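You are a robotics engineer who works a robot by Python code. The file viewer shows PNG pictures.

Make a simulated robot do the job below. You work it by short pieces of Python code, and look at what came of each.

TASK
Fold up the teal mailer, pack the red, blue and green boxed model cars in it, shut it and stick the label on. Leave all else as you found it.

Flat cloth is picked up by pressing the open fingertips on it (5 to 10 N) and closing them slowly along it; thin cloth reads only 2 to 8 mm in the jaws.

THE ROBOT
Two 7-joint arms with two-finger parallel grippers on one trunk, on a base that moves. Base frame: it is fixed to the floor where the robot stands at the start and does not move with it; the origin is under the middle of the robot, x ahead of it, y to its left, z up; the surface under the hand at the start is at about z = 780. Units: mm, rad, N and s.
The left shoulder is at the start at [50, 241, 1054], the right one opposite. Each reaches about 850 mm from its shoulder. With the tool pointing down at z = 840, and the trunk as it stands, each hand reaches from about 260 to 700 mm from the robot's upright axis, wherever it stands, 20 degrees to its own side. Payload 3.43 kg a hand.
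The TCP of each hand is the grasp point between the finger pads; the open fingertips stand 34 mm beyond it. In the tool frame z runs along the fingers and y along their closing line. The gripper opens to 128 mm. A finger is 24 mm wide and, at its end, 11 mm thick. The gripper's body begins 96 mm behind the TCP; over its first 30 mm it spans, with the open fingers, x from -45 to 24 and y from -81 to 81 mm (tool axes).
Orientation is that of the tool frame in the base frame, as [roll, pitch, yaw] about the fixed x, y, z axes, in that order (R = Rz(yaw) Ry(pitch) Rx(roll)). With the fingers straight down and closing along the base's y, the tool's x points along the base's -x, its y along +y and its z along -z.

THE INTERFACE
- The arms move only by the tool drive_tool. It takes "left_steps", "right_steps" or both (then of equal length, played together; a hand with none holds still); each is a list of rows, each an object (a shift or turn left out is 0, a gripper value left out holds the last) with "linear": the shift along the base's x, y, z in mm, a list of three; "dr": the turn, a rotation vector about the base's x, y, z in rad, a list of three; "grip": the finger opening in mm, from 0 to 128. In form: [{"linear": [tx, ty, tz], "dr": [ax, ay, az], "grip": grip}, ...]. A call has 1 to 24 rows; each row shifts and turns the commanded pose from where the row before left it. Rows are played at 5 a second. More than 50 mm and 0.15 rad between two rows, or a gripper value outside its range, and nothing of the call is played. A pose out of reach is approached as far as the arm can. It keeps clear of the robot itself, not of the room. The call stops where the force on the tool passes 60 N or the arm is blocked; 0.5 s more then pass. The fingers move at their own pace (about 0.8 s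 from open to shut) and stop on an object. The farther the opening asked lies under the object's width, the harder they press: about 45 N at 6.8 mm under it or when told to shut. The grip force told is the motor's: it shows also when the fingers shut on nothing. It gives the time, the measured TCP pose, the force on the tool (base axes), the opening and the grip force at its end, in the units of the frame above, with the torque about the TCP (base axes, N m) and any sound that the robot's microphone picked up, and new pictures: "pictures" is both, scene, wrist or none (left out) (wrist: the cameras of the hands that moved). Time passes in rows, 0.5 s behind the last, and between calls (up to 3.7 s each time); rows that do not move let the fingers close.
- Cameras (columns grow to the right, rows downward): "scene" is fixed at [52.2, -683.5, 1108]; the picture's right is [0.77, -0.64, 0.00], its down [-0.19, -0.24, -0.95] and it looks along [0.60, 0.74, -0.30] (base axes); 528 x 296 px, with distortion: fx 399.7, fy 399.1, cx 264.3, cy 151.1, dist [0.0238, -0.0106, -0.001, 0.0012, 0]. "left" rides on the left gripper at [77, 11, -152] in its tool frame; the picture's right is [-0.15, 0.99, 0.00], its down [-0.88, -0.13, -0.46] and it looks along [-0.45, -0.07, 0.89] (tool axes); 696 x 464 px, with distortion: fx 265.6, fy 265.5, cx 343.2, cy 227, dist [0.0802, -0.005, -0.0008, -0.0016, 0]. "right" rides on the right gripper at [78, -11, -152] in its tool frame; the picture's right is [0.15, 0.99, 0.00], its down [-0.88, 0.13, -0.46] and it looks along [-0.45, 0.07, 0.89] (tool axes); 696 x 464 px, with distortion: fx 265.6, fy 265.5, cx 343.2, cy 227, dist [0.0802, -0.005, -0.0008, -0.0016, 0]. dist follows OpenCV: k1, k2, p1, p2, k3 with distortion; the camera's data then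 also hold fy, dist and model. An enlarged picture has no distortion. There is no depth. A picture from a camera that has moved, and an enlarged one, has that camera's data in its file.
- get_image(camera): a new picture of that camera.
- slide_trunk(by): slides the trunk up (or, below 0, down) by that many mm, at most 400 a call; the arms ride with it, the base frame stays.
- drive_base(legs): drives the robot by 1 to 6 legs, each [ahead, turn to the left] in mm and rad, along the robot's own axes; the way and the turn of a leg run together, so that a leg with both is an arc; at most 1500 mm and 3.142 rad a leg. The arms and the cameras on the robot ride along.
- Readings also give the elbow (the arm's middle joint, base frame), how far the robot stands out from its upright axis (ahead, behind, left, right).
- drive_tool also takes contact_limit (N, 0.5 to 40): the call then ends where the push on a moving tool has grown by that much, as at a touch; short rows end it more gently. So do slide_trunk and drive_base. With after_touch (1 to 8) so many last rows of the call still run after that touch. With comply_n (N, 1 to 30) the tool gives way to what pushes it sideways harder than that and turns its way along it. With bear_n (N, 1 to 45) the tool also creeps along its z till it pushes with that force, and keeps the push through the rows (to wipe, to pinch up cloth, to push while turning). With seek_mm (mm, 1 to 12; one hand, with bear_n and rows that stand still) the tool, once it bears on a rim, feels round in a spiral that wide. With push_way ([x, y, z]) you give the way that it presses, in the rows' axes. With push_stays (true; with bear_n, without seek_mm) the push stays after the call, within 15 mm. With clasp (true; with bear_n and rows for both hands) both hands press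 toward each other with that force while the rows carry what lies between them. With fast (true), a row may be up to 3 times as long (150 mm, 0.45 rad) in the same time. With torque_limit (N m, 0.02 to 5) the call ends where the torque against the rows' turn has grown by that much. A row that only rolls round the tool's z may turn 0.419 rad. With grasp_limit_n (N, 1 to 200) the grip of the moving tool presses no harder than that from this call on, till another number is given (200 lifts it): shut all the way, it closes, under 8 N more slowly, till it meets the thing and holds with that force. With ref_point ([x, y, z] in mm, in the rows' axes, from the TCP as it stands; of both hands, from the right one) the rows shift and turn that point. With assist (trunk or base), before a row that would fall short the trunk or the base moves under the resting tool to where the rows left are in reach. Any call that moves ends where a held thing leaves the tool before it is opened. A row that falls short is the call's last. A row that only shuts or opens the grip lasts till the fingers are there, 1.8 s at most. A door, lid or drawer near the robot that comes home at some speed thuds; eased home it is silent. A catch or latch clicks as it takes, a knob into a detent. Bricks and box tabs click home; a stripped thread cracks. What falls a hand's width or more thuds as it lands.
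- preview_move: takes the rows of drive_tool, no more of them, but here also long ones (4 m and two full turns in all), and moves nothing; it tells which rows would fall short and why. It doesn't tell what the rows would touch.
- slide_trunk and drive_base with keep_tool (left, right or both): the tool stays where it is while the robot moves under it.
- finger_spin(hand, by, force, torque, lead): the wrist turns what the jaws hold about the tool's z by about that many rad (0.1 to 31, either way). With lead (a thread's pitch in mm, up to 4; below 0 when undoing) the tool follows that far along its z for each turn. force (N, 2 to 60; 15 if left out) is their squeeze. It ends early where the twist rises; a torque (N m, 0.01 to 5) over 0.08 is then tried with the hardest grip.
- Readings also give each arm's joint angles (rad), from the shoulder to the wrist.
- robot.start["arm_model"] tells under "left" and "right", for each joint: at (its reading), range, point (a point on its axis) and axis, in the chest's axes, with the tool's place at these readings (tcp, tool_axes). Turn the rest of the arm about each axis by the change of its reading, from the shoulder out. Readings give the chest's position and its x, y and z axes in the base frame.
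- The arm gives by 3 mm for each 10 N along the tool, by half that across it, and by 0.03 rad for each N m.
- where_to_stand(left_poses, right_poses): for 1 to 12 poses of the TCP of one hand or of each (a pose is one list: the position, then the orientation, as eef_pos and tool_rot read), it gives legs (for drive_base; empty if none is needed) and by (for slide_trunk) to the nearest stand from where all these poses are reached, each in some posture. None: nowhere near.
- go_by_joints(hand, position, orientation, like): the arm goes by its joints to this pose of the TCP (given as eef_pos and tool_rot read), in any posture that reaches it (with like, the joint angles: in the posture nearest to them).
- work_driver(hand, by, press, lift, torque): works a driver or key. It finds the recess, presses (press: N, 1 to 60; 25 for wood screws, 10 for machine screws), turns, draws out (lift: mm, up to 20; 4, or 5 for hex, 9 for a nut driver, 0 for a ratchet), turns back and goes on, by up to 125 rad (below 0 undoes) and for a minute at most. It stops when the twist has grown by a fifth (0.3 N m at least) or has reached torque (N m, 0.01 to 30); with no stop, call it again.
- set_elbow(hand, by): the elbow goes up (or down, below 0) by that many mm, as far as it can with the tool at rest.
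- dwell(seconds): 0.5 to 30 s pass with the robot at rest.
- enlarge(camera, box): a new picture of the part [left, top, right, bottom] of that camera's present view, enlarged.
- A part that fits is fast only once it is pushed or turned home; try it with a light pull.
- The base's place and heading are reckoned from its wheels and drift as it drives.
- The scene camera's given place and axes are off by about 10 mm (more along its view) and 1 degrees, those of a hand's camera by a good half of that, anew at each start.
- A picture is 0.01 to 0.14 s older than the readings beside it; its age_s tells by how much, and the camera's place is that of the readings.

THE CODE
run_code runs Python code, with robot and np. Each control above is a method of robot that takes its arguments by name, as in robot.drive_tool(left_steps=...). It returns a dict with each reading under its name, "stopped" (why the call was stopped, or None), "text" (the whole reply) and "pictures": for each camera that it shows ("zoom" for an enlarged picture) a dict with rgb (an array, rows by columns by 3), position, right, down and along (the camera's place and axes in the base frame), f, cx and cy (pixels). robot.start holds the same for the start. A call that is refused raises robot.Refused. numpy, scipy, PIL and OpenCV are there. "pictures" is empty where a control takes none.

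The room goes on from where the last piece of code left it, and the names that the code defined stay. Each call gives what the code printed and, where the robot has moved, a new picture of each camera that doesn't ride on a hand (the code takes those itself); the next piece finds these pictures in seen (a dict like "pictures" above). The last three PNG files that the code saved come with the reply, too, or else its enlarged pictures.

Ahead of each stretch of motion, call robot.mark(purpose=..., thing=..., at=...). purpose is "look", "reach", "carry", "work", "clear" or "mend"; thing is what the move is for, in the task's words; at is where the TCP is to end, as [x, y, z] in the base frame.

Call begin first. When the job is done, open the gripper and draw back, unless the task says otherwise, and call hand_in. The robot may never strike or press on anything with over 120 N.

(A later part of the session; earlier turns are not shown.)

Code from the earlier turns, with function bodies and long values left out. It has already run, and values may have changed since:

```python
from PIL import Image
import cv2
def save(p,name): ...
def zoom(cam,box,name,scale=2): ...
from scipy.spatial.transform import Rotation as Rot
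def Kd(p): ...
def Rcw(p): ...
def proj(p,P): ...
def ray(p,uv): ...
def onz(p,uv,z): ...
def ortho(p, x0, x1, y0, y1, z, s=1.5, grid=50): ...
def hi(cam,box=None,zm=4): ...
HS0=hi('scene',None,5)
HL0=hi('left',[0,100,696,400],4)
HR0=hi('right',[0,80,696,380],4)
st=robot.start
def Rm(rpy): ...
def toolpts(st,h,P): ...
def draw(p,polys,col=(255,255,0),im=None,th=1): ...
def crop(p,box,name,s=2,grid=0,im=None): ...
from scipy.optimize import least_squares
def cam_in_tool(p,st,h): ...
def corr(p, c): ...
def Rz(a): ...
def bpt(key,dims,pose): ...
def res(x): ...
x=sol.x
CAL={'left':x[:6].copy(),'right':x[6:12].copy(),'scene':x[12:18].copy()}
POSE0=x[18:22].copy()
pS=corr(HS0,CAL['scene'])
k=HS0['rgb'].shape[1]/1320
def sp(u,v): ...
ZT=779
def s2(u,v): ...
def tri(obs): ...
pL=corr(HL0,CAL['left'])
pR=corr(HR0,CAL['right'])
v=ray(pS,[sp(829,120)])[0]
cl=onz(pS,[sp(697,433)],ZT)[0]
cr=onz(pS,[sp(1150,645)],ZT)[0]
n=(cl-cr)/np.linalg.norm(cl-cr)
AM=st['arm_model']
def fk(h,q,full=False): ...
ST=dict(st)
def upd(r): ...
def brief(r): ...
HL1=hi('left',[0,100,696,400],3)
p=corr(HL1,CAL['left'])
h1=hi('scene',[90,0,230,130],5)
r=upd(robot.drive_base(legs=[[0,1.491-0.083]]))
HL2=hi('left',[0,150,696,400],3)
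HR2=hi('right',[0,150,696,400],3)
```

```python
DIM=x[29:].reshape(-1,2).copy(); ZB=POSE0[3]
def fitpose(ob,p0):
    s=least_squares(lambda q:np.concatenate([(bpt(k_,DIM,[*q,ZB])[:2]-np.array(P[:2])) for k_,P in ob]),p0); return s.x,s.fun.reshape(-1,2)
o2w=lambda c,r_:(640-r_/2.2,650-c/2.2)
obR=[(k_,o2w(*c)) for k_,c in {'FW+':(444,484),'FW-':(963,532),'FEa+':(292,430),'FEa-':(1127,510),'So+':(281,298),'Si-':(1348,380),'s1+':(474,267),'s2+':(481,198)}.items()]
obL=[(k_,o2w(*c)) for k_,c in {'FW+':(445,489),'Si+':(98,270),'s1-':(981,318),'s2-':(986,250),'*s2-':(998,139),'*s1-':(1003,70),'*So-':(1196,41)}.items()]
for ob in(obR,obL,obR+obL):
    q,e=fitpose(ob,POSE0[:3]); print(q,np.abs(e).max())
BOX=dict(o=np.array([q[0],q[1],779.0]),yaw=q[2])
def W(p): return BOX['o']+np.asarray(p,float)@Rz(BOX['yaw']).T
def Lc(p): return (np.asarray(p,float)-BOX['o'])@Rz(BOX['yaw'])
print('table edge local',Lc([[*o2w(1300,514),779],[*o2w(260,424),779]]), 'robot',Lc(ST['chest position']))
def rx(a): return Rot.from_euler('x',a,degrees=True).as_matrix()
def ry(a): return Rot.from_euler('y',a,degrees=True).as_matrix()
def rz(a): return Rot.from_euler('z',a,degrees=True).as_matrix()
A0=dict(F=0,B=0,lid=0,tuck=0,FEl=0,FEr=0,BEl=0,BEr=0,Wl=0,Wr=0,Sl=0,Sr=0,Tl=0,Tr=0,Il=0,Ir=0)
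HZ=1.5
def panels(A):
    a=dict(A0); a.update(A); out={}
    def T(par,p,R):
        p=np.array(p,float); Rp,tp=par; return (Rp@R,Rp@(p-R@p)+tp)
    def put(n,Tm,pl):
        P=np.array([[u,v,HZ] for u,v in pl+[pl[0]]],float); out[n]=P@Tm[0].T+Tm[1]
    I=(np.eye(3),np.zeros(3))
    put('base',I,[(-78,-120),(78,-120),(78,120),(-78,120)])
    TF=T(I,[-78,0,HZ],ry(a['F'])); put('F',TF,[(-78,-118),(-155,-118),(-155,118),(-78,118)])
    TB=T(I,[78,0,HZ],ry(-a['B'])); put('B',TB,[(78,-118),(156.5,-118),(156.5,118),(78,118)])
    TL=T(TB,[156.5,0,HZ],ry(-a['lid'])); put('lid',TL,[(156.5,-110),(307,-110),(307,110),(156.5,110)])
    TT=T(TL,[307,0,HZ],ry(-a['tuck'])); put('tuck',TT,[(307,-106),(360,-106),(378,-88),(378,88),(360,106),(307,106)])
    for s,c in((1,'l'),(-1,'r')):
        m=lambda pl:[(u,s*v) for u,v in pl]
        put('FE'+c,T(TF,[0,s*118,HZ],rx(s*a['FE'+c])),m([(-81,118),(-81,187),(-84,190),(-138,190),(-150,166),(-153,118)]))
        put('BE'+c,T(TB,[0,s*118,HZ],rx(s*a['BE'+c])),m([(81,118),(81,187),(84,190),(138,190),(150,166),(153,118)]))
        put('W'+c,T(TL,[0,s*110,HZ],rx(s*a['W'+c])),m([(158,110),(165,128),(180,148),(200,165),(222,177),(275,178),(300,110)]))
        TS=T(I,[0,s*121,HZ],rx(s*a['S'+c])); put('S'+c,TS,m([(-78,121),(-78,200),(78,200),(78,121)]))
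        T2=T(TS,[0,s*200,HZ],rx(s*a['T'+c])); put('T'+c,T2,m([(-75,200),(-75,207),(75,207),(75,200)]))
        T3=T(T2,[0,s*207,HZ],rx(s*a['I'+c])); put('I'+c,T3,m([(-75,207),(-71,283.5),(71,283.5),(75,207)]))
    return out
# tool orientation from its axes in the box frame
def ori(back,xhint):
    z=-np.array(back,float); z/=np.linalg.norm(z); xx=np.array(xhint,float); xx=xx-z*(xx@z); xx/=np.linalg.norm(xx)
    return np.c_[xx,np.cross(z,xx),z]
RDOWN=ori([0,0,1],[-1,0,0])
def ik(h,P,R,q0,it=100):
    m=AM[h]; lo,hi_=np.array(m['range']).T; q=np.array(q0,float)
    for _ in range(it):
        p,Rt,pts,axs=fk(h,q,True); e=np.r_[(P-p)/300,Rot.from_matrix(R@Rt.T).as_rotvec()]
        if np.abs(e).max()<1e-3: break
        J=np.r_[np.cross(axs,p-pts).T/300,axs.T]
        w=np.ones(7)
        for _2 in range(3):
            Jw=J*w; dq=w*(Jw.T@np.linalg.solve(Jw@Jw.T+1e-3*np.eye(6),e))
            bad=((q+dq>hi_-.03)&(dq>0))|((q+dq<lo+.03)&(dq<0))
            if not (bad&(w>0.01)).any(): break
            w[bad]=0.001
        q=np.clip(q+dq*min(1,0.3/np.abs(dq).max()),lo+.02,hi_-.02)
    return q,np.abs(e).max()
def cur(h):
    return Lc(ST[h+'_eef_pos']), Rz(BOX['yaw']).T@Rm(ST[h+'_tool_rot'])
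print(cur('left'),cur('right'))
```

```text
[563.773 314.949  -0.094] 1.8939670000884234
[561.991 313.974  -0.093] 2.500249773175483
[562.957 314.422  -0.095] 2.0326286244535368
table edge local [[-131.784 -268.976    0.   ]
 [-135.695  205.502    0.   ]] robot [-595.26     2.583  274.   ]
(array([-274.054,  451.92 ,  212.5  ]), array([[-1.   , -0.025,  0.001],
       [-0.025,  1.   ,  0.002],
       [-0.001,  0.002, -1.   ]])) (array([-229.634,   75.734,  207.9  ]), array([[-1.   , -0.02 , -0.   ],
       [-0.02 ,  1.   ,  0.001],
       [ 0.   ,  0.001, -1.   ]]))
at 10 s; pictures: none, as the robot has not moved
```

```python
from scipy.interpolate import PchipInterpolator
from scipy.spatial.transform import Slerp, RotationSpline
TIP=34.0
def tipof(h):
    P,R=cur(h); return P+TIP*R[:,2],R
def path(h,wps,step=40,rstep=0.13,n=None,ease=True,start=None):
    """wps: (tip in box frame, R in box frame, grip). returns sampled (tcp,R,grip) list"""
    t0,R0=tipof(h) if start is None else start[:2]; g0=GR[h]
    T=[np.array(t0,float)];Rs=[R0];G=[g0]
    for w in wps:
        T.append(np.array(w[0],float)); Rs.append(Rs[-1] if len(w)<2 or w[1] is None else w[1]); G.append(G[-1] if len(w)<3 or w[2] is None else w[2])
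    T=np.array(T); RR=Rot.from_matrix(np.array(Rs))
    d=[max(np.linalg.norm((T[i+1]-TIP*Rs[i+1][:,2])-(T[i]-TIP*Rs[i][:,2]))/step,(RR[i+1]*RR[i].inv()).magnitude()/rstep,0.05) for i in range(len(T)-1)]
    s=np.r_[0,np.cumsum(d)]
    if n is None: n=max(1,int(np.ceil(s[-1]*(1.12 if ease else 1))))
    w_=np.ones(n)
    if ease and n>=4: w_[0]=w_[-1]=0.55
    ss=np.minimum(np.cumsum(w_)/w_.sum()*s[-1],s[-1])
    fp=PchipInterpolator(s,T); fr=Slerp(s,RR)
    out=[(T[0]-TIP*R0[:,2],R0,g0)]
    for a in ss:
        R=fr(a).as_matrix(); out.append((fp(a)-TIP*R[:,2],R,float(np.interp(a,s,G))))
    return out
def torows(ps,h=None):
    Y=Rz(BOX['yaw']); rows=[]
    for a,b in zip(ps[:-1],ps[1:]):
        r_=dict(linear=(Y@(b[0]-a[0])).round(2).tolist(),dr=(Y@Rot.from_matrix(b[1]@a[1].T).as_rotvec()).round(5).tolist())
        if abs(b[2]-a[2])>1e-6: r_['grip']=round(b[2],1)
        rows.append(r_)
    return rows
GR={'left':128.,'right':128.}
def plan(left=None,right=None,n=None,**kw):
    ps={h:path(h,w,n=n,**kw) for h,w in(('left',left),('right',right)) if w}
    if len(ps)==2 and n is None:
        n=max(len(p) for p in ps.values())-1; ps={h:path(h,w,n=n,**kw) for h,w in(('left',left),('right',right))}
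    return ps
def prev(ps):
    r=robot.preview_move(**{h+'_steps':torows(p) for h,p in ps.items()}); print({h:len(p)-1 for h,p in ps.items()},r['text']); return r
def show(r=None):
    if r is not None:
        print('t',r.get('time'),'stopped:',r.get('stopped'))
        ex=[l for l in r['text'].split('\n') if not l.startswith(('time','left_','right_','trunk travel','robot x','stands out','chest'))]
        if ex: print(ex)
    Y=Rz(BOX['yaw'])
    for h in('left','right'):
        t,R=tipof(h); print(h,'tip',t.round(1),'back',(-R[:,2]).round(2),'x',R[:,0].round(2),'F',(np.array(ST[h+'_ft_force'])@Y).round(1),'M',(np.array(ST[h+'_moment'])@Y).round(2),'op',ST[h+'_opening'],ST[h+'_grasp_force'],'q',np.round(ST[h+'_joint angles'],2))
def go(ps,hold=0,**kw):
    a={h+'_steps':torows(p)+[{}]*hold for h,p in ps.items()}
    N=len(next(iter(a.values())))
    for i in range(0,N,24):
        r=upd(robot.drive_tool(**{k_:v_[i:i+24] for k_,v_ in a.items()},**kw))
        if r.get('stopped'): break
    for h,p in ps.items(): GR[h]=p[-1][2]
    show(r); return r
def mark(purpose,thing,tip,R=None):
    at=W(np.array(tip,float)-(TIP*R[:,2] if R is not None else np.array([0,0,-TIP]))); robot.mark(purpose=purpose,thing=thing,at=at.round(0).tolist())
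RH=rx(25)@RDOWN; print(-RH[:,2])
LF=ry(-42)@RDOWN; print(-LF[:,2],LF[:,0])
cF=lambda u,w,v=85:np.array([u,v,w])+12*LF[:,0]   # tip centre for a given upper front corner
ps=plan(left=[((-225,250,70),ry(-25)@RDOWN,40),(cF(-185,-12),LF,0)],right=[((-70,-20,110),rx(18)@RDOWN,20),((0,-40,22),RH,0)])
prev(ps)
```

```text
[-0.    -0.423  0.906]
[-0.669 -0.     0.743] [-0.743  0.    -0.669]
{'left': 12, 'right': 12} left hand would fall short: row 7, 8, 9, 10, 11, 12 (row 7: joint 4 at its end (1 is at the shoulder); short by 38.0 mm and 0.07 rad; another posture of the arm reaches the last pose; with assist the robot looks for a place from which the rows are in reach)
at 10 s; pictures: scene
```

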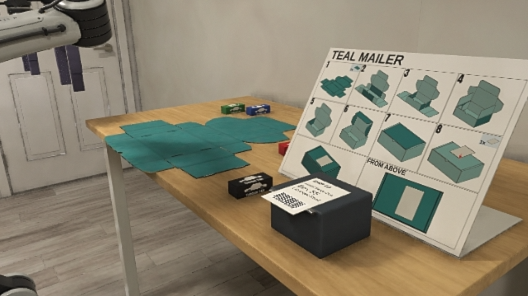

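```python
LF=ry(-40)@RDOWN
ps=plan(left=[((-195,270,100),ry(-8)@RDOWN,50),((-190,140,25),ry(-26)@RDOWN,0),(cF(-175,-12),LF,0)],right=[((-70,-20,110),rx(18)@RDOWN,20),((0,-40,22),RH,0)])
prev(ps)
def chest(P,R=None,base=None):
    C=np.array(ST['chest axes']).T; c=np.array(ST['chest position'])
    if base is not None: c=c+Rz(BOX['yaw'])@np.array(base,float)
    return C.T@(W(P)-c), (C.T@Rz(BOX['yaw'])@R if R is not None else None)
def simq(h,p,q=None,base=None,every=1):
    q=np.array(ST[h+'_joint angles']) if q is None else q
    for i,(P,R,g) in enumerate(p):
        q,e=ik(h,*chest(P,R,base),q)
        if i%every==0 or i==len(p)-1 or e>0.01: print(i,q.round(2),round(e,3),fk(h,q,True)[2][3].round(0))
    return q
simq('left',ps['left'],every=3); simq('right',ps['right'],every=3)
```

```text
{'left': 13, 'right': 13} left hand would fall short: row 11, 12, 13 (row 11: joint 1, 2 at its end (1 is at the shoulder); short by 4.0 mm and 0.017 rad; another posture of the arm reaches the last pose; with assist the robot looks for a place from which the rows are in reach)
0 [ 0.19  1.99  0.08  1.9   2.06 -1.69  0.34] 0.0 [ 45. 523. 130.]
3 [-0.14  2.14  0.31  2.    2.11 -1.4   0.53] 0.0 [ 94. 498. 169.]
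6 [-0.4   2.37  0.47  2.11  2.09 -1.08  0.79] 0.0 [155. 451. 204.]
9 [-0.69  2.5   0.75  2.33  1.58 -0.93  1.49] 0.001 [225. 416. 189.]
11 [-0.91  2.54  0.87  2.45  1.13 -1.02  1.89] 0.073 [266. 405. 151.]
12 [-0.92  2.54  0.8   2.49  0.92 -1.    2.03] 0.145 [269. 404. 149.]
13 [-0.93  2.55  0.76  2.49  0.82 -0.98  2.07] 0.184 [271. 404. 146.]
0 [ 1.75 -0.02 -1.21  1.51 -1.41  1.93 -1.55] 0.0 [ 354. -215.   61.]
3 [ 1.67  0.16 -1.19  1.52 -1.47  1.87 -1.73] 0.0 [ 357. -273.   38.]
6 [ 1.57  0.31 -1.16  1.46 -1.53  1.77 -1.96] 0.0 [ 351. -319.    7.]
9 [ 1.47  0.37 -1.15  1.32 -1.56  1.65 -2.18] 0.0 [ 345. -338.  -20.]
12 [ 1.37  0.36 -1.15  1.11 -1.58  1.51 -2.42] 0.0 [ 342. -333.  -51.]
13 [ 1.35  0.35 -1.15  1.06 -1.58  1.49 -2.47] 0.0 [ 342. -330.  -57.]
at 10 s; pictures: scene
```

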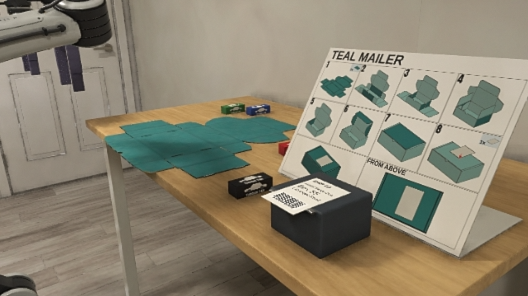

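```python
rng=np.random.default_rng(0)
def sols(h,tip,R,base=None,N=80):
    lo,hi_=np.array(AM[h]['range']).T; P,Rc=chest(np.array(tip)-TIP*R[:,2],R,base); out=[]
    for _ in range(N):
        q,e=ik(h,P,Rc,rng.uniform(lo,hi_),60)
        if e<2e-3: out.append((np.minimum(q-lo,hi_-q).min(),q,fk(h,q,True)[2][3]))
    return sorted(out,key=lambda a:-a[0])
for nm,tip,R,base in [('pre',(-195,150,50),ry(-24)@RDOWN,None),('front',cF(-150,-12),LF,None),('ear',(110,126,0),RDOWN,(215,0,0)),('side',(0,290,20),rx(-50)@RDOWN,(215,0,0))]:
    print(nm)
    S=[s_ for s_ in sols('left',tip,R,base) if s_[1][1]<1.57 and s_[2][1]>250]
    for m_,q,e in S[:7]: print(round(m_,2),q.round(2),e.round(0))
```

```text
pre
0.14 [ 2.19  0.65 -2.1   2.38  1.38 -1.16  1.7 ] [265. 416. 141.]
0.14 [ 1.27  0.7  -1.17  2.38  1.11 -1.86  1.47] [289. 428. -67.]
0.14 [ 1.42  0.74 -1.32  2.38 -1.97  1.75 -1.62] [289. 437. -31.]
0.14 [ 1.44  0.75 -1.34  2.38 -1.96  1.73 -1.61] [289. 437. -27.]
0.14 [ 1.81  0.76 -1.72  2.38  1.28 -1.47  1.62] [283. 440.  54.]
0.14 [ 1.99  0.73 -1.9   2.38  1.33 -1.34  1.66] [276. 433.  93.]
0.13 [ 1.52  0.76 -1.43  2.38 -1.94  1.68 -1.59] [289. 440.  -9.]
front
0.21 [ 1.55  0.45 -1.9   2.31 -2.48  1.57 -1.19] [338. 358. -12.]
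0.21 [ 1.94  0.25 -2.24  2.31 -2.35  1.29 -0.87] [338. 302.  98.]
0.21 [ 1.98  0.22 -2.27  2.31 -2.34  1.25 -0.84] [336. 293. 109.]
0.21 [ 1.78  0.35 -2.1   2.31 -2.39  1.42 -1.01] [343. 331.  53.]
0.21 [ 1.85  0.31 -2.16  2.31  0.77 -1.37  2.19] [342. 320.  71.]
0.21 [ 1.74  0.37 -2.07  2.31  0.74 -1.45  2.1 ] [343. 337.  41.]
0.21 [ 1.52  0.46 -1.88  2.31  0.65 -1.59  1.93] [336. 361. -19.]
ear
0.57 [ 1.87  0.42 -2.    1.56  1.86 -1.28  1.02] [330. 352.  77.]
0.52 [ 1.9   0.41 -2.04  1.56 -1.25  1.25 -2.13] [329. 348.  85.]
0.43 [ 1.55  0.48 -1.56  1.56 -1.59  1.57 -2.08] [334. 368.  -4.]
0.41 [ 1.97  0.37 -2.16  1.56  1.98 -1.17  0.98] [326. 337. 105.]
0.3 [ 1.41  0.47 -1.35  1.56  1.42 -1.71  1.05] [332. 364. -43.]
0.27 [ 2.06  0.3  -2.3   1.56 -1.03  1.07 -2.22] [321. 320. 130.]
0.14 [ 1.24  0.41 -1.11  1.56 -1.89  1.87 -2.14] [328. 350. -87.]
side
0.59 [ 0.54  1.39 -0.67  1.72  2.28 -1.33  0.08] [ 98. 544. -49.]
0.56 [ 0.26  1.26 -0.26  1.72  2.13 -1.45  0.18] [ 95. 535. -92.]
0.51 [ 0.23  1.21 -0.18  1.72  2.08 -1.5   0.2 ] [  95.  530. -106.]
0.48 [ 0.21  1.17 -0.14  1.72  2.05 -1.53  0.22] [  95.  526. -115.]
0.45 [ 1.32  1.45 -1.55  1.72  2.41 -1.24 -0.01] [104. 547. -14.]
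0.45 [ 0.2   1.14 -0.1   1.72  2.03 -1.56  0.24] [  96.  523. -124.]
0.29 [ 1.97  1.42 -2.28  1.72  2.51 -1.18 -0.09] [111. 546.  12.]
at 10 s; pictures: none, as the robot has not moved
```

```python
Rpre=ry(-20)@RDOWN; tpre=np.array([-200,160,70.])
qpre,e=ik('left',*chest(tpre-TIP*Rpre[:,2],Rpre),[1.7,0.8,-1.6,2.35,1.3,-1.5,1.6]); print(qpre,e)
q0=np.array(ST['left_joint angles'])
for a in np.linspace(0,1,6):
    P,R=fk('left',q0+(qpre-q0)*a); print((P+TIP*R[:,2]+[-595,0,274]).round(0),R[:,2].round(2))
mark('reach','teal mailer (hold its floor down)',(0,-40,8),RH)
ps=plan(right=[((-70,-20,110),rx(18)@RDOWN,20),((0,-40,22),RH,0)])
r=go(ps)
r=go(plan(right=[((0,-40,-2),RH,0)],n=5,ease=False),contact_limit=6)
```

```text
[ 1.761  0.8   -1.569  2.335  1.413 -1.559  1.514] 1.3772842307370562e-05
[-264.  442.  178.] [ 0. -0. -1.]
[-261.  424.  117.] [ 0.04 -0.12 -0.99]
[-237.  359.   73.] [ 0.06 -0.21 -0.98]
[-212.  272.   59.] [ 0.1  -0.22 -0.97]
[-200.  194.   62.] [ 0.18 -0.14 -0.97]
[-196.  149.   70.] [ 0.34 -0.01 -0.94]
t 12.3 stopped: None
["right joints allow a turn about the tool's z of: [5.585, -0.524]"]
left tip [-274.3  452.2  178.4] back [-0. -0.  1.] x [-1.   -0.02 -0.  ] F [-0.1 -0.5  0.4] M [-0.03 -0.   -0.01] op 127.8 0.1 q [ 0.19  1.99  0.08  1.91  2.05 -1.69  0.34]
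right tip [  1.9 -40.9  19.8] back [ 0.   -0.42  0.91] x [-1.   -0.01  0.  ] F [0.5 0.9 0. ] M [-0.02 -0.    0.01] op 0.0 35.0 q [ 1.42  0.37 -1.32  1.05 -1.45  1.41 -2.48]
t 13.9 stopped: stopped in row 5 (right hand): the force on the tool changed by as much as was asked; the commanded pose now lies on the row's line, as far along as the tool got
["right joints allow a turn about the tool's z of: [5.585, -0.524]", "stopped in row 5 (right hand): the force on the tool changed by as much as was asked; the commanded pose now lies on the row's line, as far along as the tool got"]
left tip [-274.3  452.1  178.5] back [-0. -0.  1.] x [-1.   -0.02 -0.  ] F [ 0.9  0.5 -0.5] M [ 0.01  0.01 -0.02] op 127.8 0.1 q [ 0.19  1.99  0.08  1.91  2.05 -1.69  0.34]
right tip [  0.2 -40.    8.2] back [-0.01 -0.42  0.91] x [-1.    0.01 -0.  ] F [ 0.4 -1.4  2.1] M [-0.01 -0.01 -0.02] op 0.0 34.7 q [ 1.4   0.38 -1.32  1.08 -1.46  1.38 -2.47]
at 14 s; pictures: scene
```

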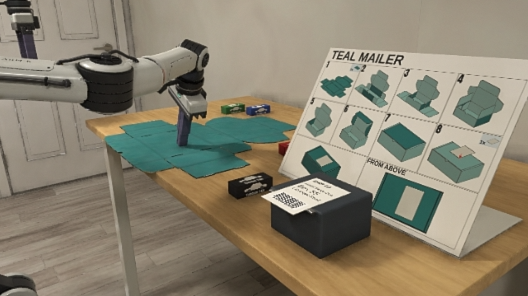

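```python
BOX['o'][2]=780.0
mark('work','teal mailer (hold its floor down)',(0,-40,6),RH)
r=upd(robot.drive_tool(right_steps=[{}]*4,bear_n=20,push_way=[0,0,-1],push_stays=True)); show(r)
def rpy(R): return Rot.from_matrix(Rz(BOX['yaw'])@R).as_euler('xyz').tolist()
mark('reach','front wall of the teal mailer',tpre,Rpre)
r=upd(robot.go_by_joints(hand='left',position=W(tpre-TIP*Rpre[:,2]).tolist(),orientation=rpy(Rpre),like=qpre.tolist())); show(r)
def pic(cam): return corr(robot.get_image(camera=cam)['pictures'][cam],CAL[cam])
def big(p,s=2):
    q=dict(p); q['rgb']=cv2.resize(p['rgb'],None,fx=s,fy=s,interpolation=cv2.INTER_CUBIC); q['f']=p['f']*s; q['fy']=p.get('fy',p['f'])*s; q['cx']=(p['cx']+.5)*s-.5; q['cy']=(p['cy']+.5)*s-.5; return q
def over(p,A,name,frame=None,keys=None,extra=()):
    f_=frame or W
    pn=panels(A); im=draw(p,[f_(v+[0,0,0]) for k_,v in pn.items() if keys is None or k_ in keys]); 
    if len(extra): im=draw(p,[f_(np.array(e,float)) for e in extra],(255,0,255),im)
    Image.fromarray(im).save(name)
over(big(pic('left')),{},'c1.png'); over(big(pic('right')),{},'c2.png')
ps=plan(left=[((-192,105,15),ry(-34)@RDOWN,0),(cF(-172,-13),LF,0)]); prev(ps)
```

```text
t 14.9 stopped: None
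["right joints allow a turn about the tool's z of: [5.585, -0.524]"]
left tip [-274.6  451.7  178.4] back [-0. -0.  1.] x [-1.   -0.02 -0.  ] F [-0.6 -0.1  0.3] M [-0.    0.01  0.04] op 127.8 0.0 q [ 0.2   1.99  0.08  1.91  2.05 -1.68  0.34]
right tip [ -0.7 -40.8   4.1] back [-0.01 -0.43  0.9 ] x [-1.    0.   -0.01] F [-1.  -4.1 18.8] M [-0.04  0.08  0.03] op 0.0 34.9 q [ 1.39  0.39 -1.32  1.08 -1.46  1.36 -2.48]
t 19.2 stopped: None
left tip [-199.1  159.6   69.8] back [-0.35 -0.    0.94] x [-0.94 -0.   -0.35] F [0.5 0.3 0.3] M [-0.02 -0.01 -0.03] op 127.8 0.1 q [ 1.71  0.8  -1.53  2.34  1.39 -1.58  1.51]
right tip [ -0.6 -40.7   4. ] back [-0.01 -0.43  0.9 ] x [-1.    0.01 -0.01] F [-1.3 -3.9 19.1] M [-0.05  0.08  0.  ] op 0.0 34.5 q [ 1.39  0.39 -1.32  1.08 -1.46  1.36 -2.48]
{'left': 4} every row is in reach
at 19 s; pictures: scene, c1.png, c2.png
```

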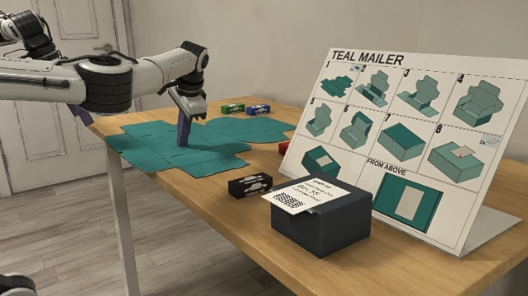

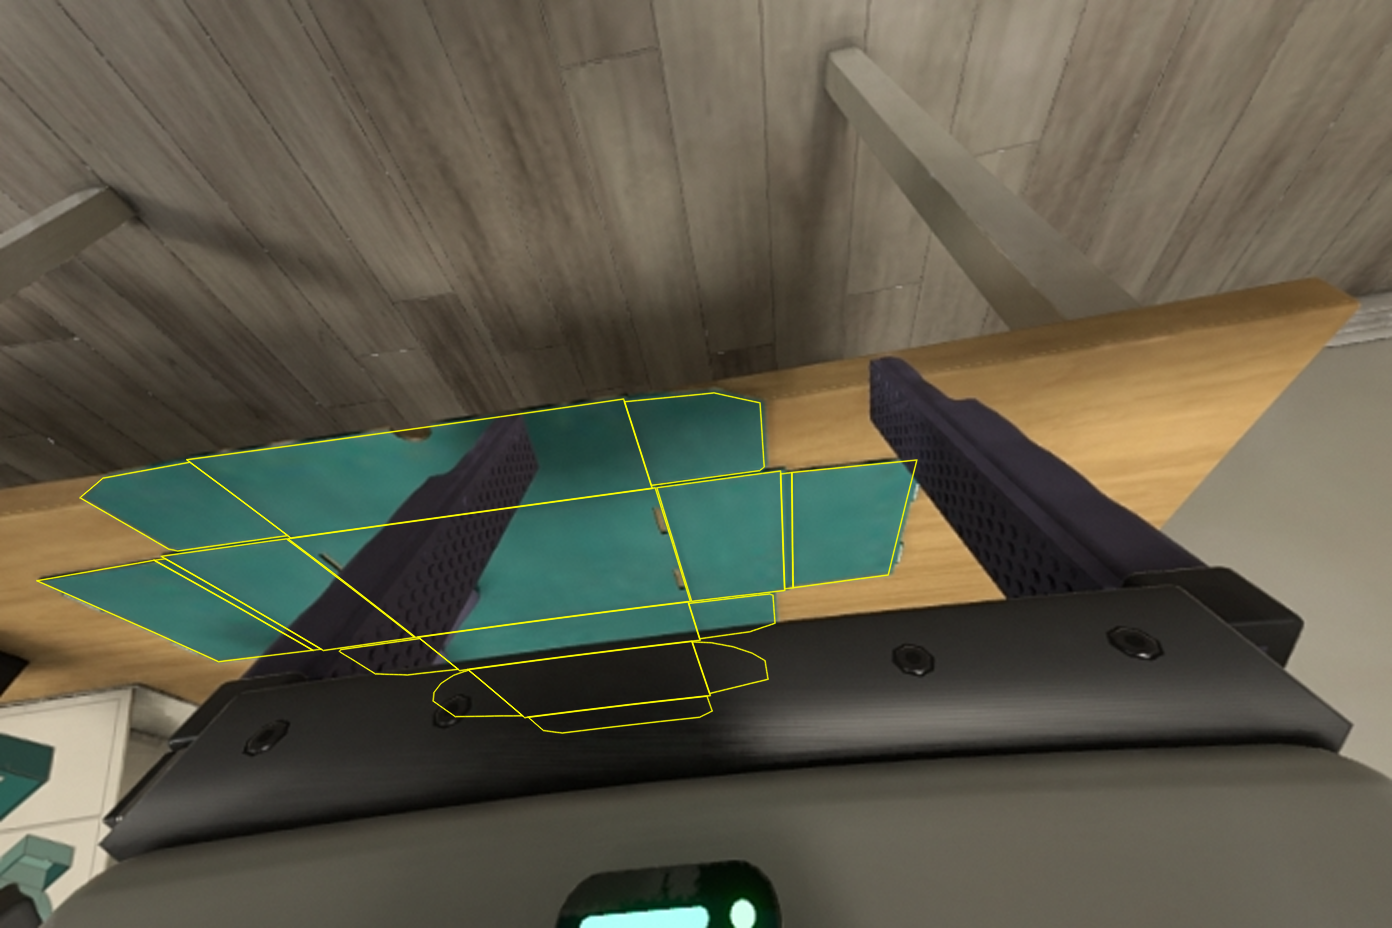

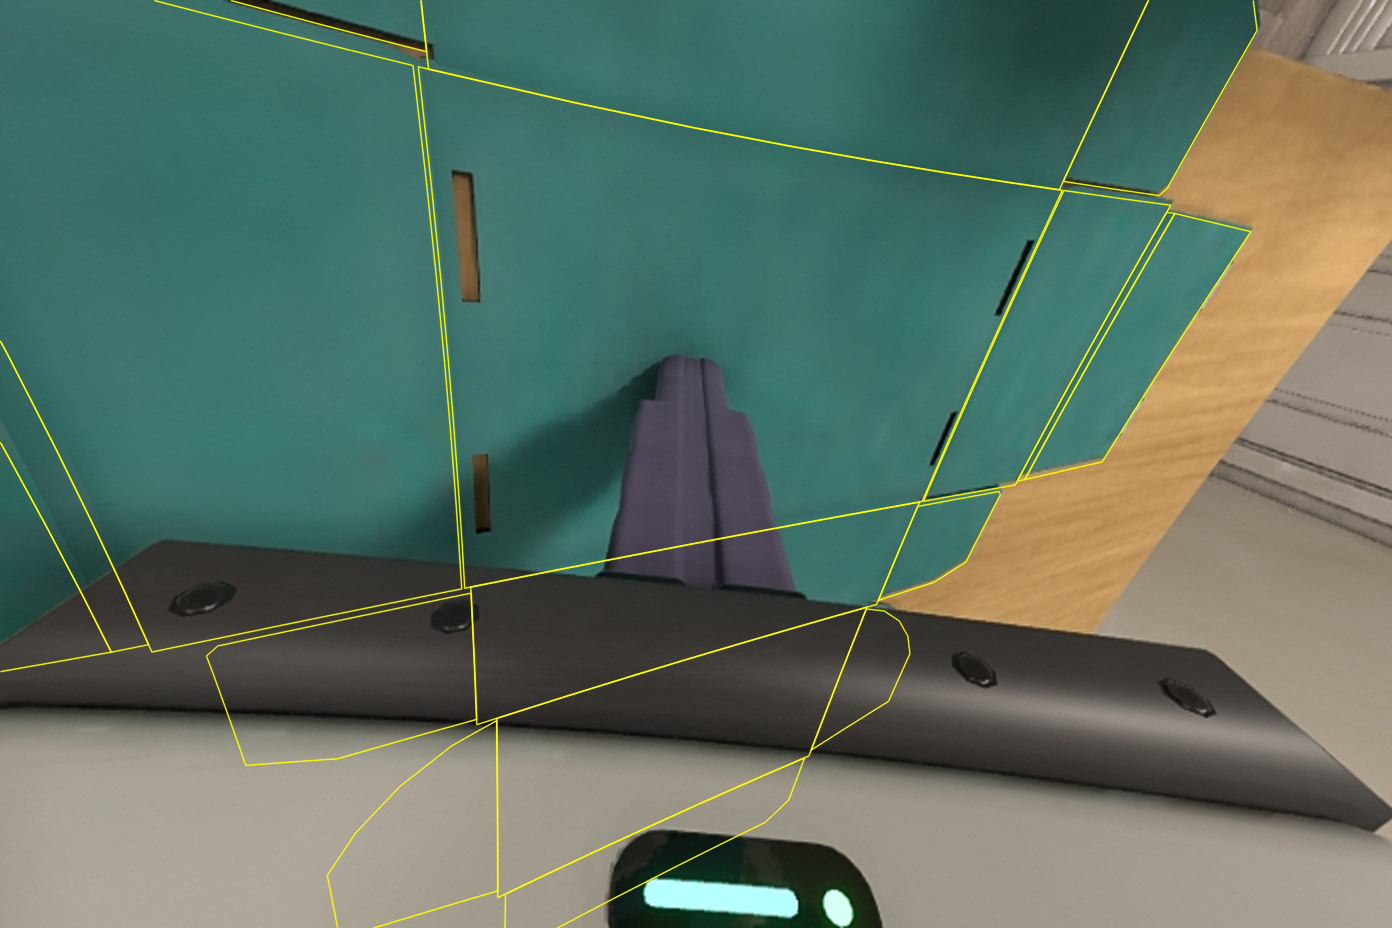

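```python
mark('reach','front wall of the teal mailer',cF(-146,-15),LF)
r=go(plan(left=[((-192,105,15),ry(-34)@RDOWN,0),(cF(-170,-14),LF,0),(cF(-146,-15),LF,0)],step=25))
mark('work','front wall of the teal mailer',cF(-78,52),LF)
r=go(plan(left=[(cF(-145,3),),(cF(-140,15),)],step=9),hold=3)
over(big(pic('left')),{'F':20},'c1.png',keys=['F','base','FEl','FEr'])
z=zoom('scene',[90,100,266,200],'c2.png')
```

```text
t 21.1 stopped: None
["left joints allow a turn about the tool's z of: [5.76, -2.443]"]
left tip [-155.6   85.8  -23.4] back [-0.64  0.    0.77] x [-0.77  0.   -0.64] F [-0.4 -0.8 -0.5] M [-0.01 -0.   -0.02] op 0.0 34.5 q [ 1.5   0.47 -1.85  2.29  0.65 -1.58  1.89]
right tip [ -0.6 -40.7   4. ] back [-0.01 -0.43  0.9 ] x [-1.    0.01 -0.01] F [-1.5 -5.1 20.2] M [-0.03  0.03  0.02] op 0.0 34.8 q [ 1.4   0.39 -1.32  1.08 -1.46  1.37 -2.48]
t 22.6 stopped: None
["left joints allow a turn about the tool's z of: [5.76, -2.443]"]
left tip [-150.2   86.     7.6] back [-0.64  0.    0.77] x [-0.77 -0.   -0.64] F [-3.2  0.9 -3.3] M [0.02 0.1  0.01] op 0.0 35.1 q [ 1.55  0.48 -1.79  2.3   0.74 -1.6   1.86]
right tip [  0.4 -40.1   6.5] back [-0.02 -0.43  0.9 ] x [-1.    0.01 -0.01] F [ 1.  -2.3 19.7] M [ 0.01 -0.01 -0.08] op 0.0 34.5 q [ 1.39  0.39 -1.32  1.08 -1.47  1.36 -2.48]
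at 23 s; pictures: scene, c1.png, c2.png
```

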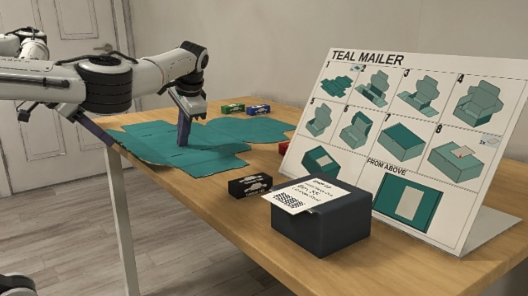

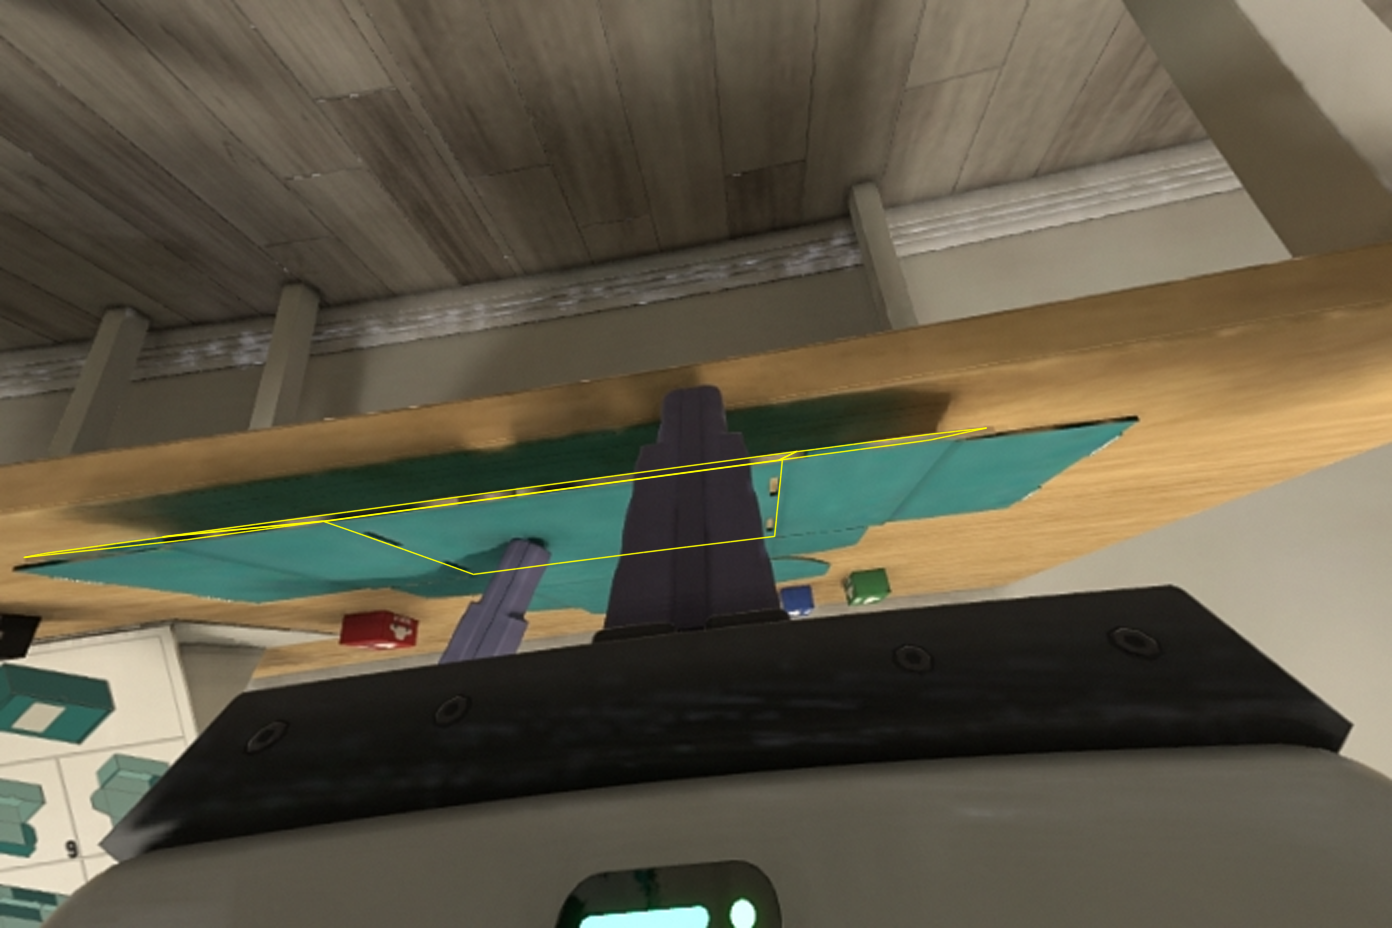

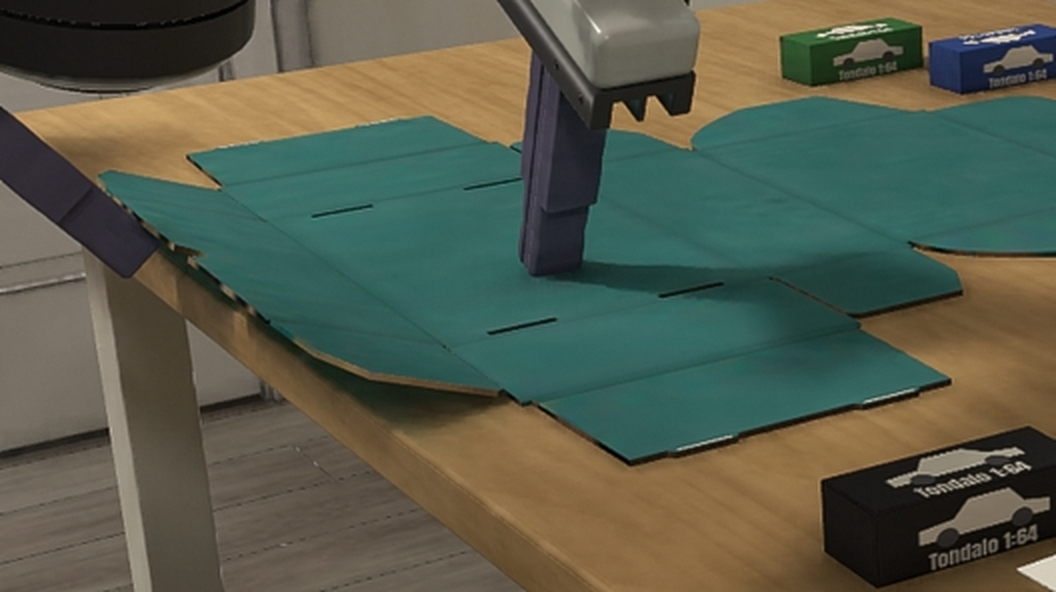

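```python
r=go(plan(left=[(cF(-131,28),),(cF(-116,41),),(cF(-98,51),),(cF(-80,56),)],step=12),hold=3)
over(big(pic('right')),{'F':90},'c1.png',keys=['F','base','FEl','FEr'])
r=go(plan(left=[(cF(-68,55),),(cF(-58,52),)],step=10),hold=3)
over(big(pic('right')),{'F':112},'c2.png',keys=['F','base','FEl','FEr'])
```

```text
t 24.9 stopped: None
["left joints allow a turn about the tool's z of: [5.236, -2.618]"]
left tip [-88.8  83.1  48.5] back [-0.64  0.    0.77] x [-0.77  0.   -0.64] F [-4.1  0.4 -1.7] M [-0.01  0.15 -0.04] op 0.0 34.3 q [ 1.62  0.5  -1.7   2.12  0.86 -1.5   1.67]
right tip [  1.9 -38.1   5.2] back [-0.02 -0.44  0.9 ] x [-1.    0.01 -0.02] F [ 1.5 -0.3 19.7] M [ 0.12 -0.03 -0.09] op 0.0 35.2 q [ 1.38  0.39 -1.32  1.08 -1.47  1.34 -2.48]
t 26.2 stopped: None
["left joints allow a turn about the tool's z of: [5.236, -2.618]"]
left tip [-67.9  85.6  47.7] back [-0.64  0.    0.77] x [-0.77 -0.   -0.64] F [-3.1 -1.9  2.1] M [ 0.   -0.03 -0.02] op 0.0 34.8 q [ 1.61  0.5  -1.7   2.05  0.85 -1.45  1.62]
right tip [  1.9 -38.    5.3] back [-0.02 -0.44  0.9 ] x [-1.    0.01 -0.02] F [ 3.1  0.2 20.2] M [ 0.12 -0.1  -0.03] op 0.0 34.2 q [ 1.38  0.39 -1.32  1.08 -1.47  1.34 -2.49]
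at 26 s; pictures: scene, c1.png, c2.png
```

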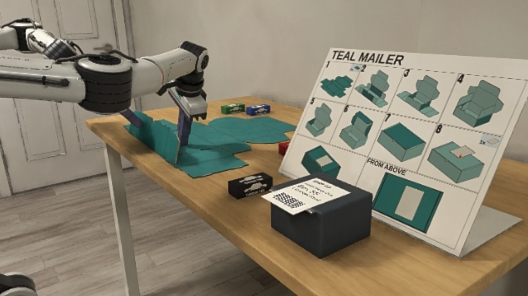

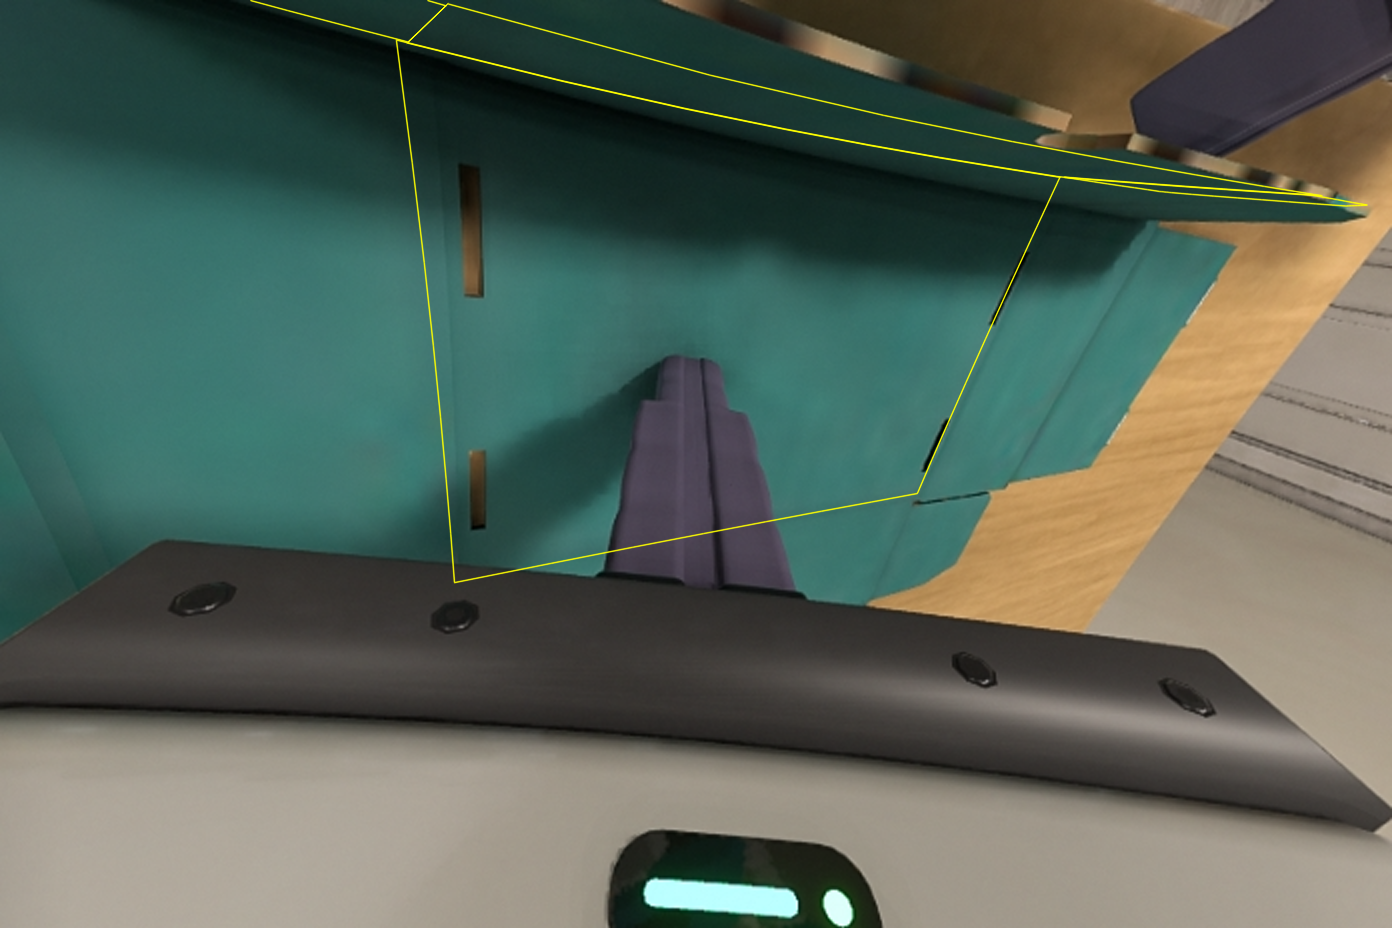

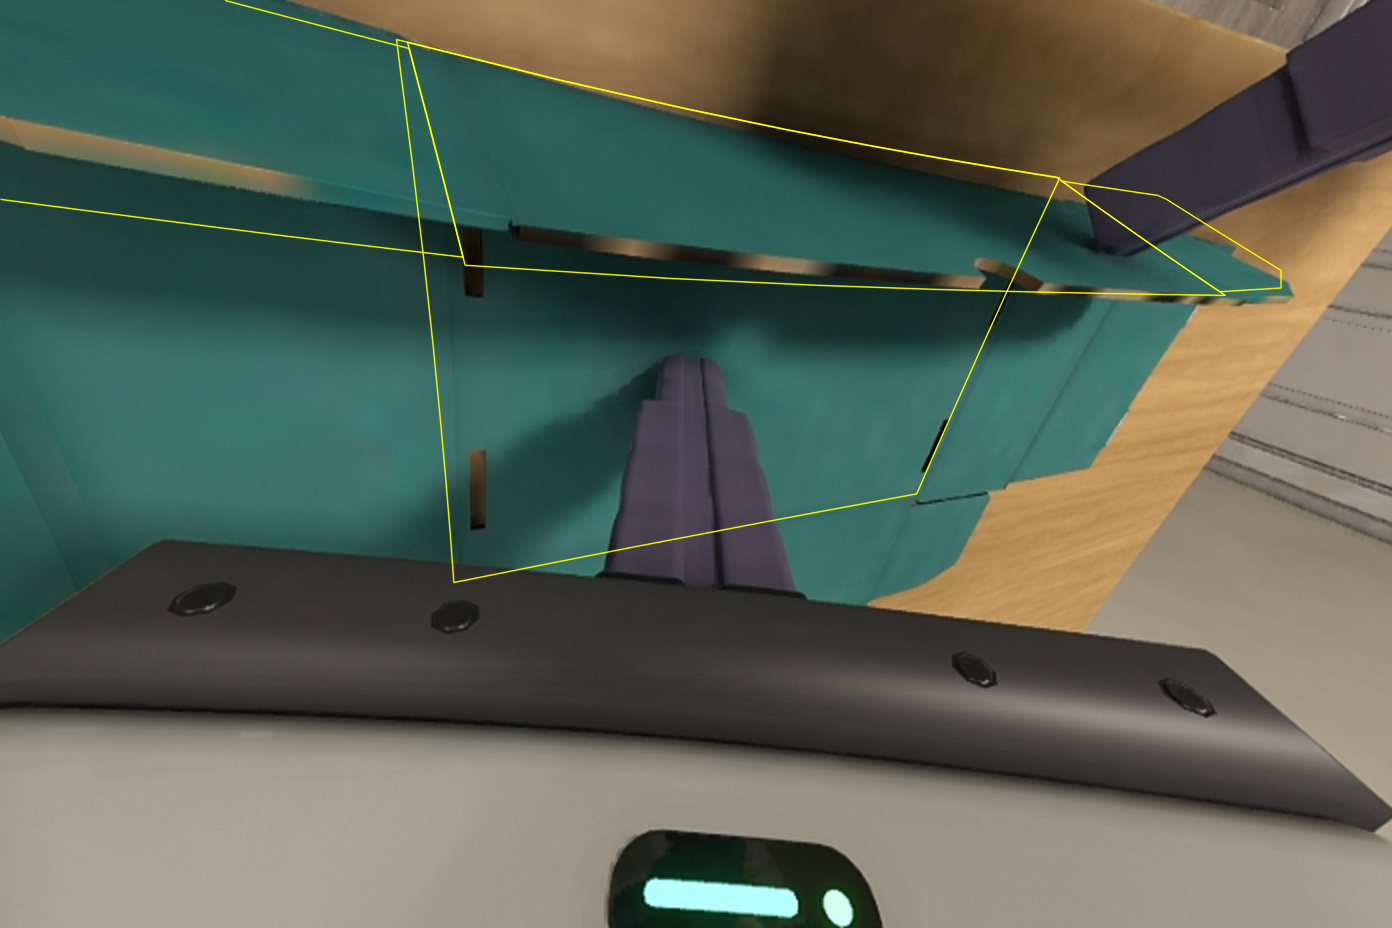

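```python
def Ts(A):
    a=dict(A0); a.update(A); o={}
    def T(par,p,R):
        p=np.array(p,float); Rp,tp=par; return (Rp@R,Rp@(p-R@p)+tp)
    o['base']=I=(np.eye(3),np.zeros(3))
    o['F']=T(I,[-78,0,HZ],ry(a['F'])); o['B']=T(I,[78,0,HZ],ry(-a['B'])); o['lid']=T(o['B'],[156.5,0,HZ],ry(-a['lid'])); o['tuck']=T(o['lid'],[307,0,HZ],ry(-a['tuck']))
    for s,c in((1,'l'),(-1,'r')):
        o['FE'+c]=T(o['F'],[0,s*118,HZ],rx(s*a['FE'+c])); o['BE'+c]=T(o['B'],[0,s*118,HZ],rx(s*a['BE'+c])); o['W'+c]=T(o['lid'],[0,s*110,HZ],rx(s*a['W'+c]))
        o['S'+c]=T(I,[0,s*121,HZ],rx(s*a['S'+c])); o['T'+c]=T(o['S'+c],[0,s*200,HZ],rx(s*a['T'+c])); o['I'+c]=T(o['T'+c],[0,s*207,HZ],rx(s*a['I'+c]))
    return o
def mp(T,pan,u,v,w=3.0): return T[pan][0]@np.array([u,v,w])+T[pan][1]
ANG={}
def fitbox(obs,free=(),pose=True,apply=True,z=False):
    def un(y):
        A=dict(ANG); A.update(zip(free,y[4:])); d=y[:4]*([1,1,1,1 if z else 0] if pose else [0,0,0,0])
        return A,BOX['o']+np.array([d[0],d[1],d[3]]),BOX['yaw']+d[2]/100
    def f(y):
        A,o,yw=un(y); T=Ts(A); r=[]
        for p,m,uv in obs:
            P=o+Rz(yw)@mp(T,*m); r+=list((proj(p,P)[0]-uv)*np.linalg.norm(P-p['position'])/p['f'])
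        return np.r_[r,y[:4]*1e-3]
    s=least_squares(f,np.r_[0,0,0,0,[ANG.get(k_,0) for k_ in free]].astype(float),loss='soft_l1')
    A,o,yw=un(s.x); print('shift',Lc(o).round(1),'dyaw deg',np.degrees(yw-BOX['yaw']).round(2),{k_:round(A[k_],1) for k_ in free},'res mm',np.abs(s.fun[:-4]).reshape(-1,2).max(1).round(1))
    if apply: BOX['o']=o; BOX['yaw']=yw; ANG.update(A)
mark('clear','front wall of the teal mailer',cF(-92,60),LF)
r=go(plan(left=[(cF(-92,60),)],step=12),hold=2)
PR=big(pic('right')); Image.fromarray(PR['rgb']).save('c1.png')
z=zoom('scene',[100,100,250,185],'c2.png')
```

```text
t 27.6 stopped: None
["left joints allow a turn about the tool's z of: [5.236, -2.618]"]
left tip [-101.4   85.6   48.2] back [-0.64  0.    0.77] x [-0.77 -0.   -0.64] F [-1.1  0.1  0. ] M [ 0.02  0.02 -0.01] op 0.0 34.5 q [ 1.61  0.51 -1.7   2.16  0.84 -1.53  1.69]
right tip [  1.9 -38.    5.3] back [-0.02 -0.44  0.9 ] x [-1.    0.01 -0.02] F [ 1.5 -0.4 19.4] M [ 0.08 -0.04 -0.05] op 0.0 35.6 q [ 1.38  0.39 -1.32  1.08 -1.47  1.34 -2.49]
at 28 s; pictures: scene, c1.png, c2.png
```

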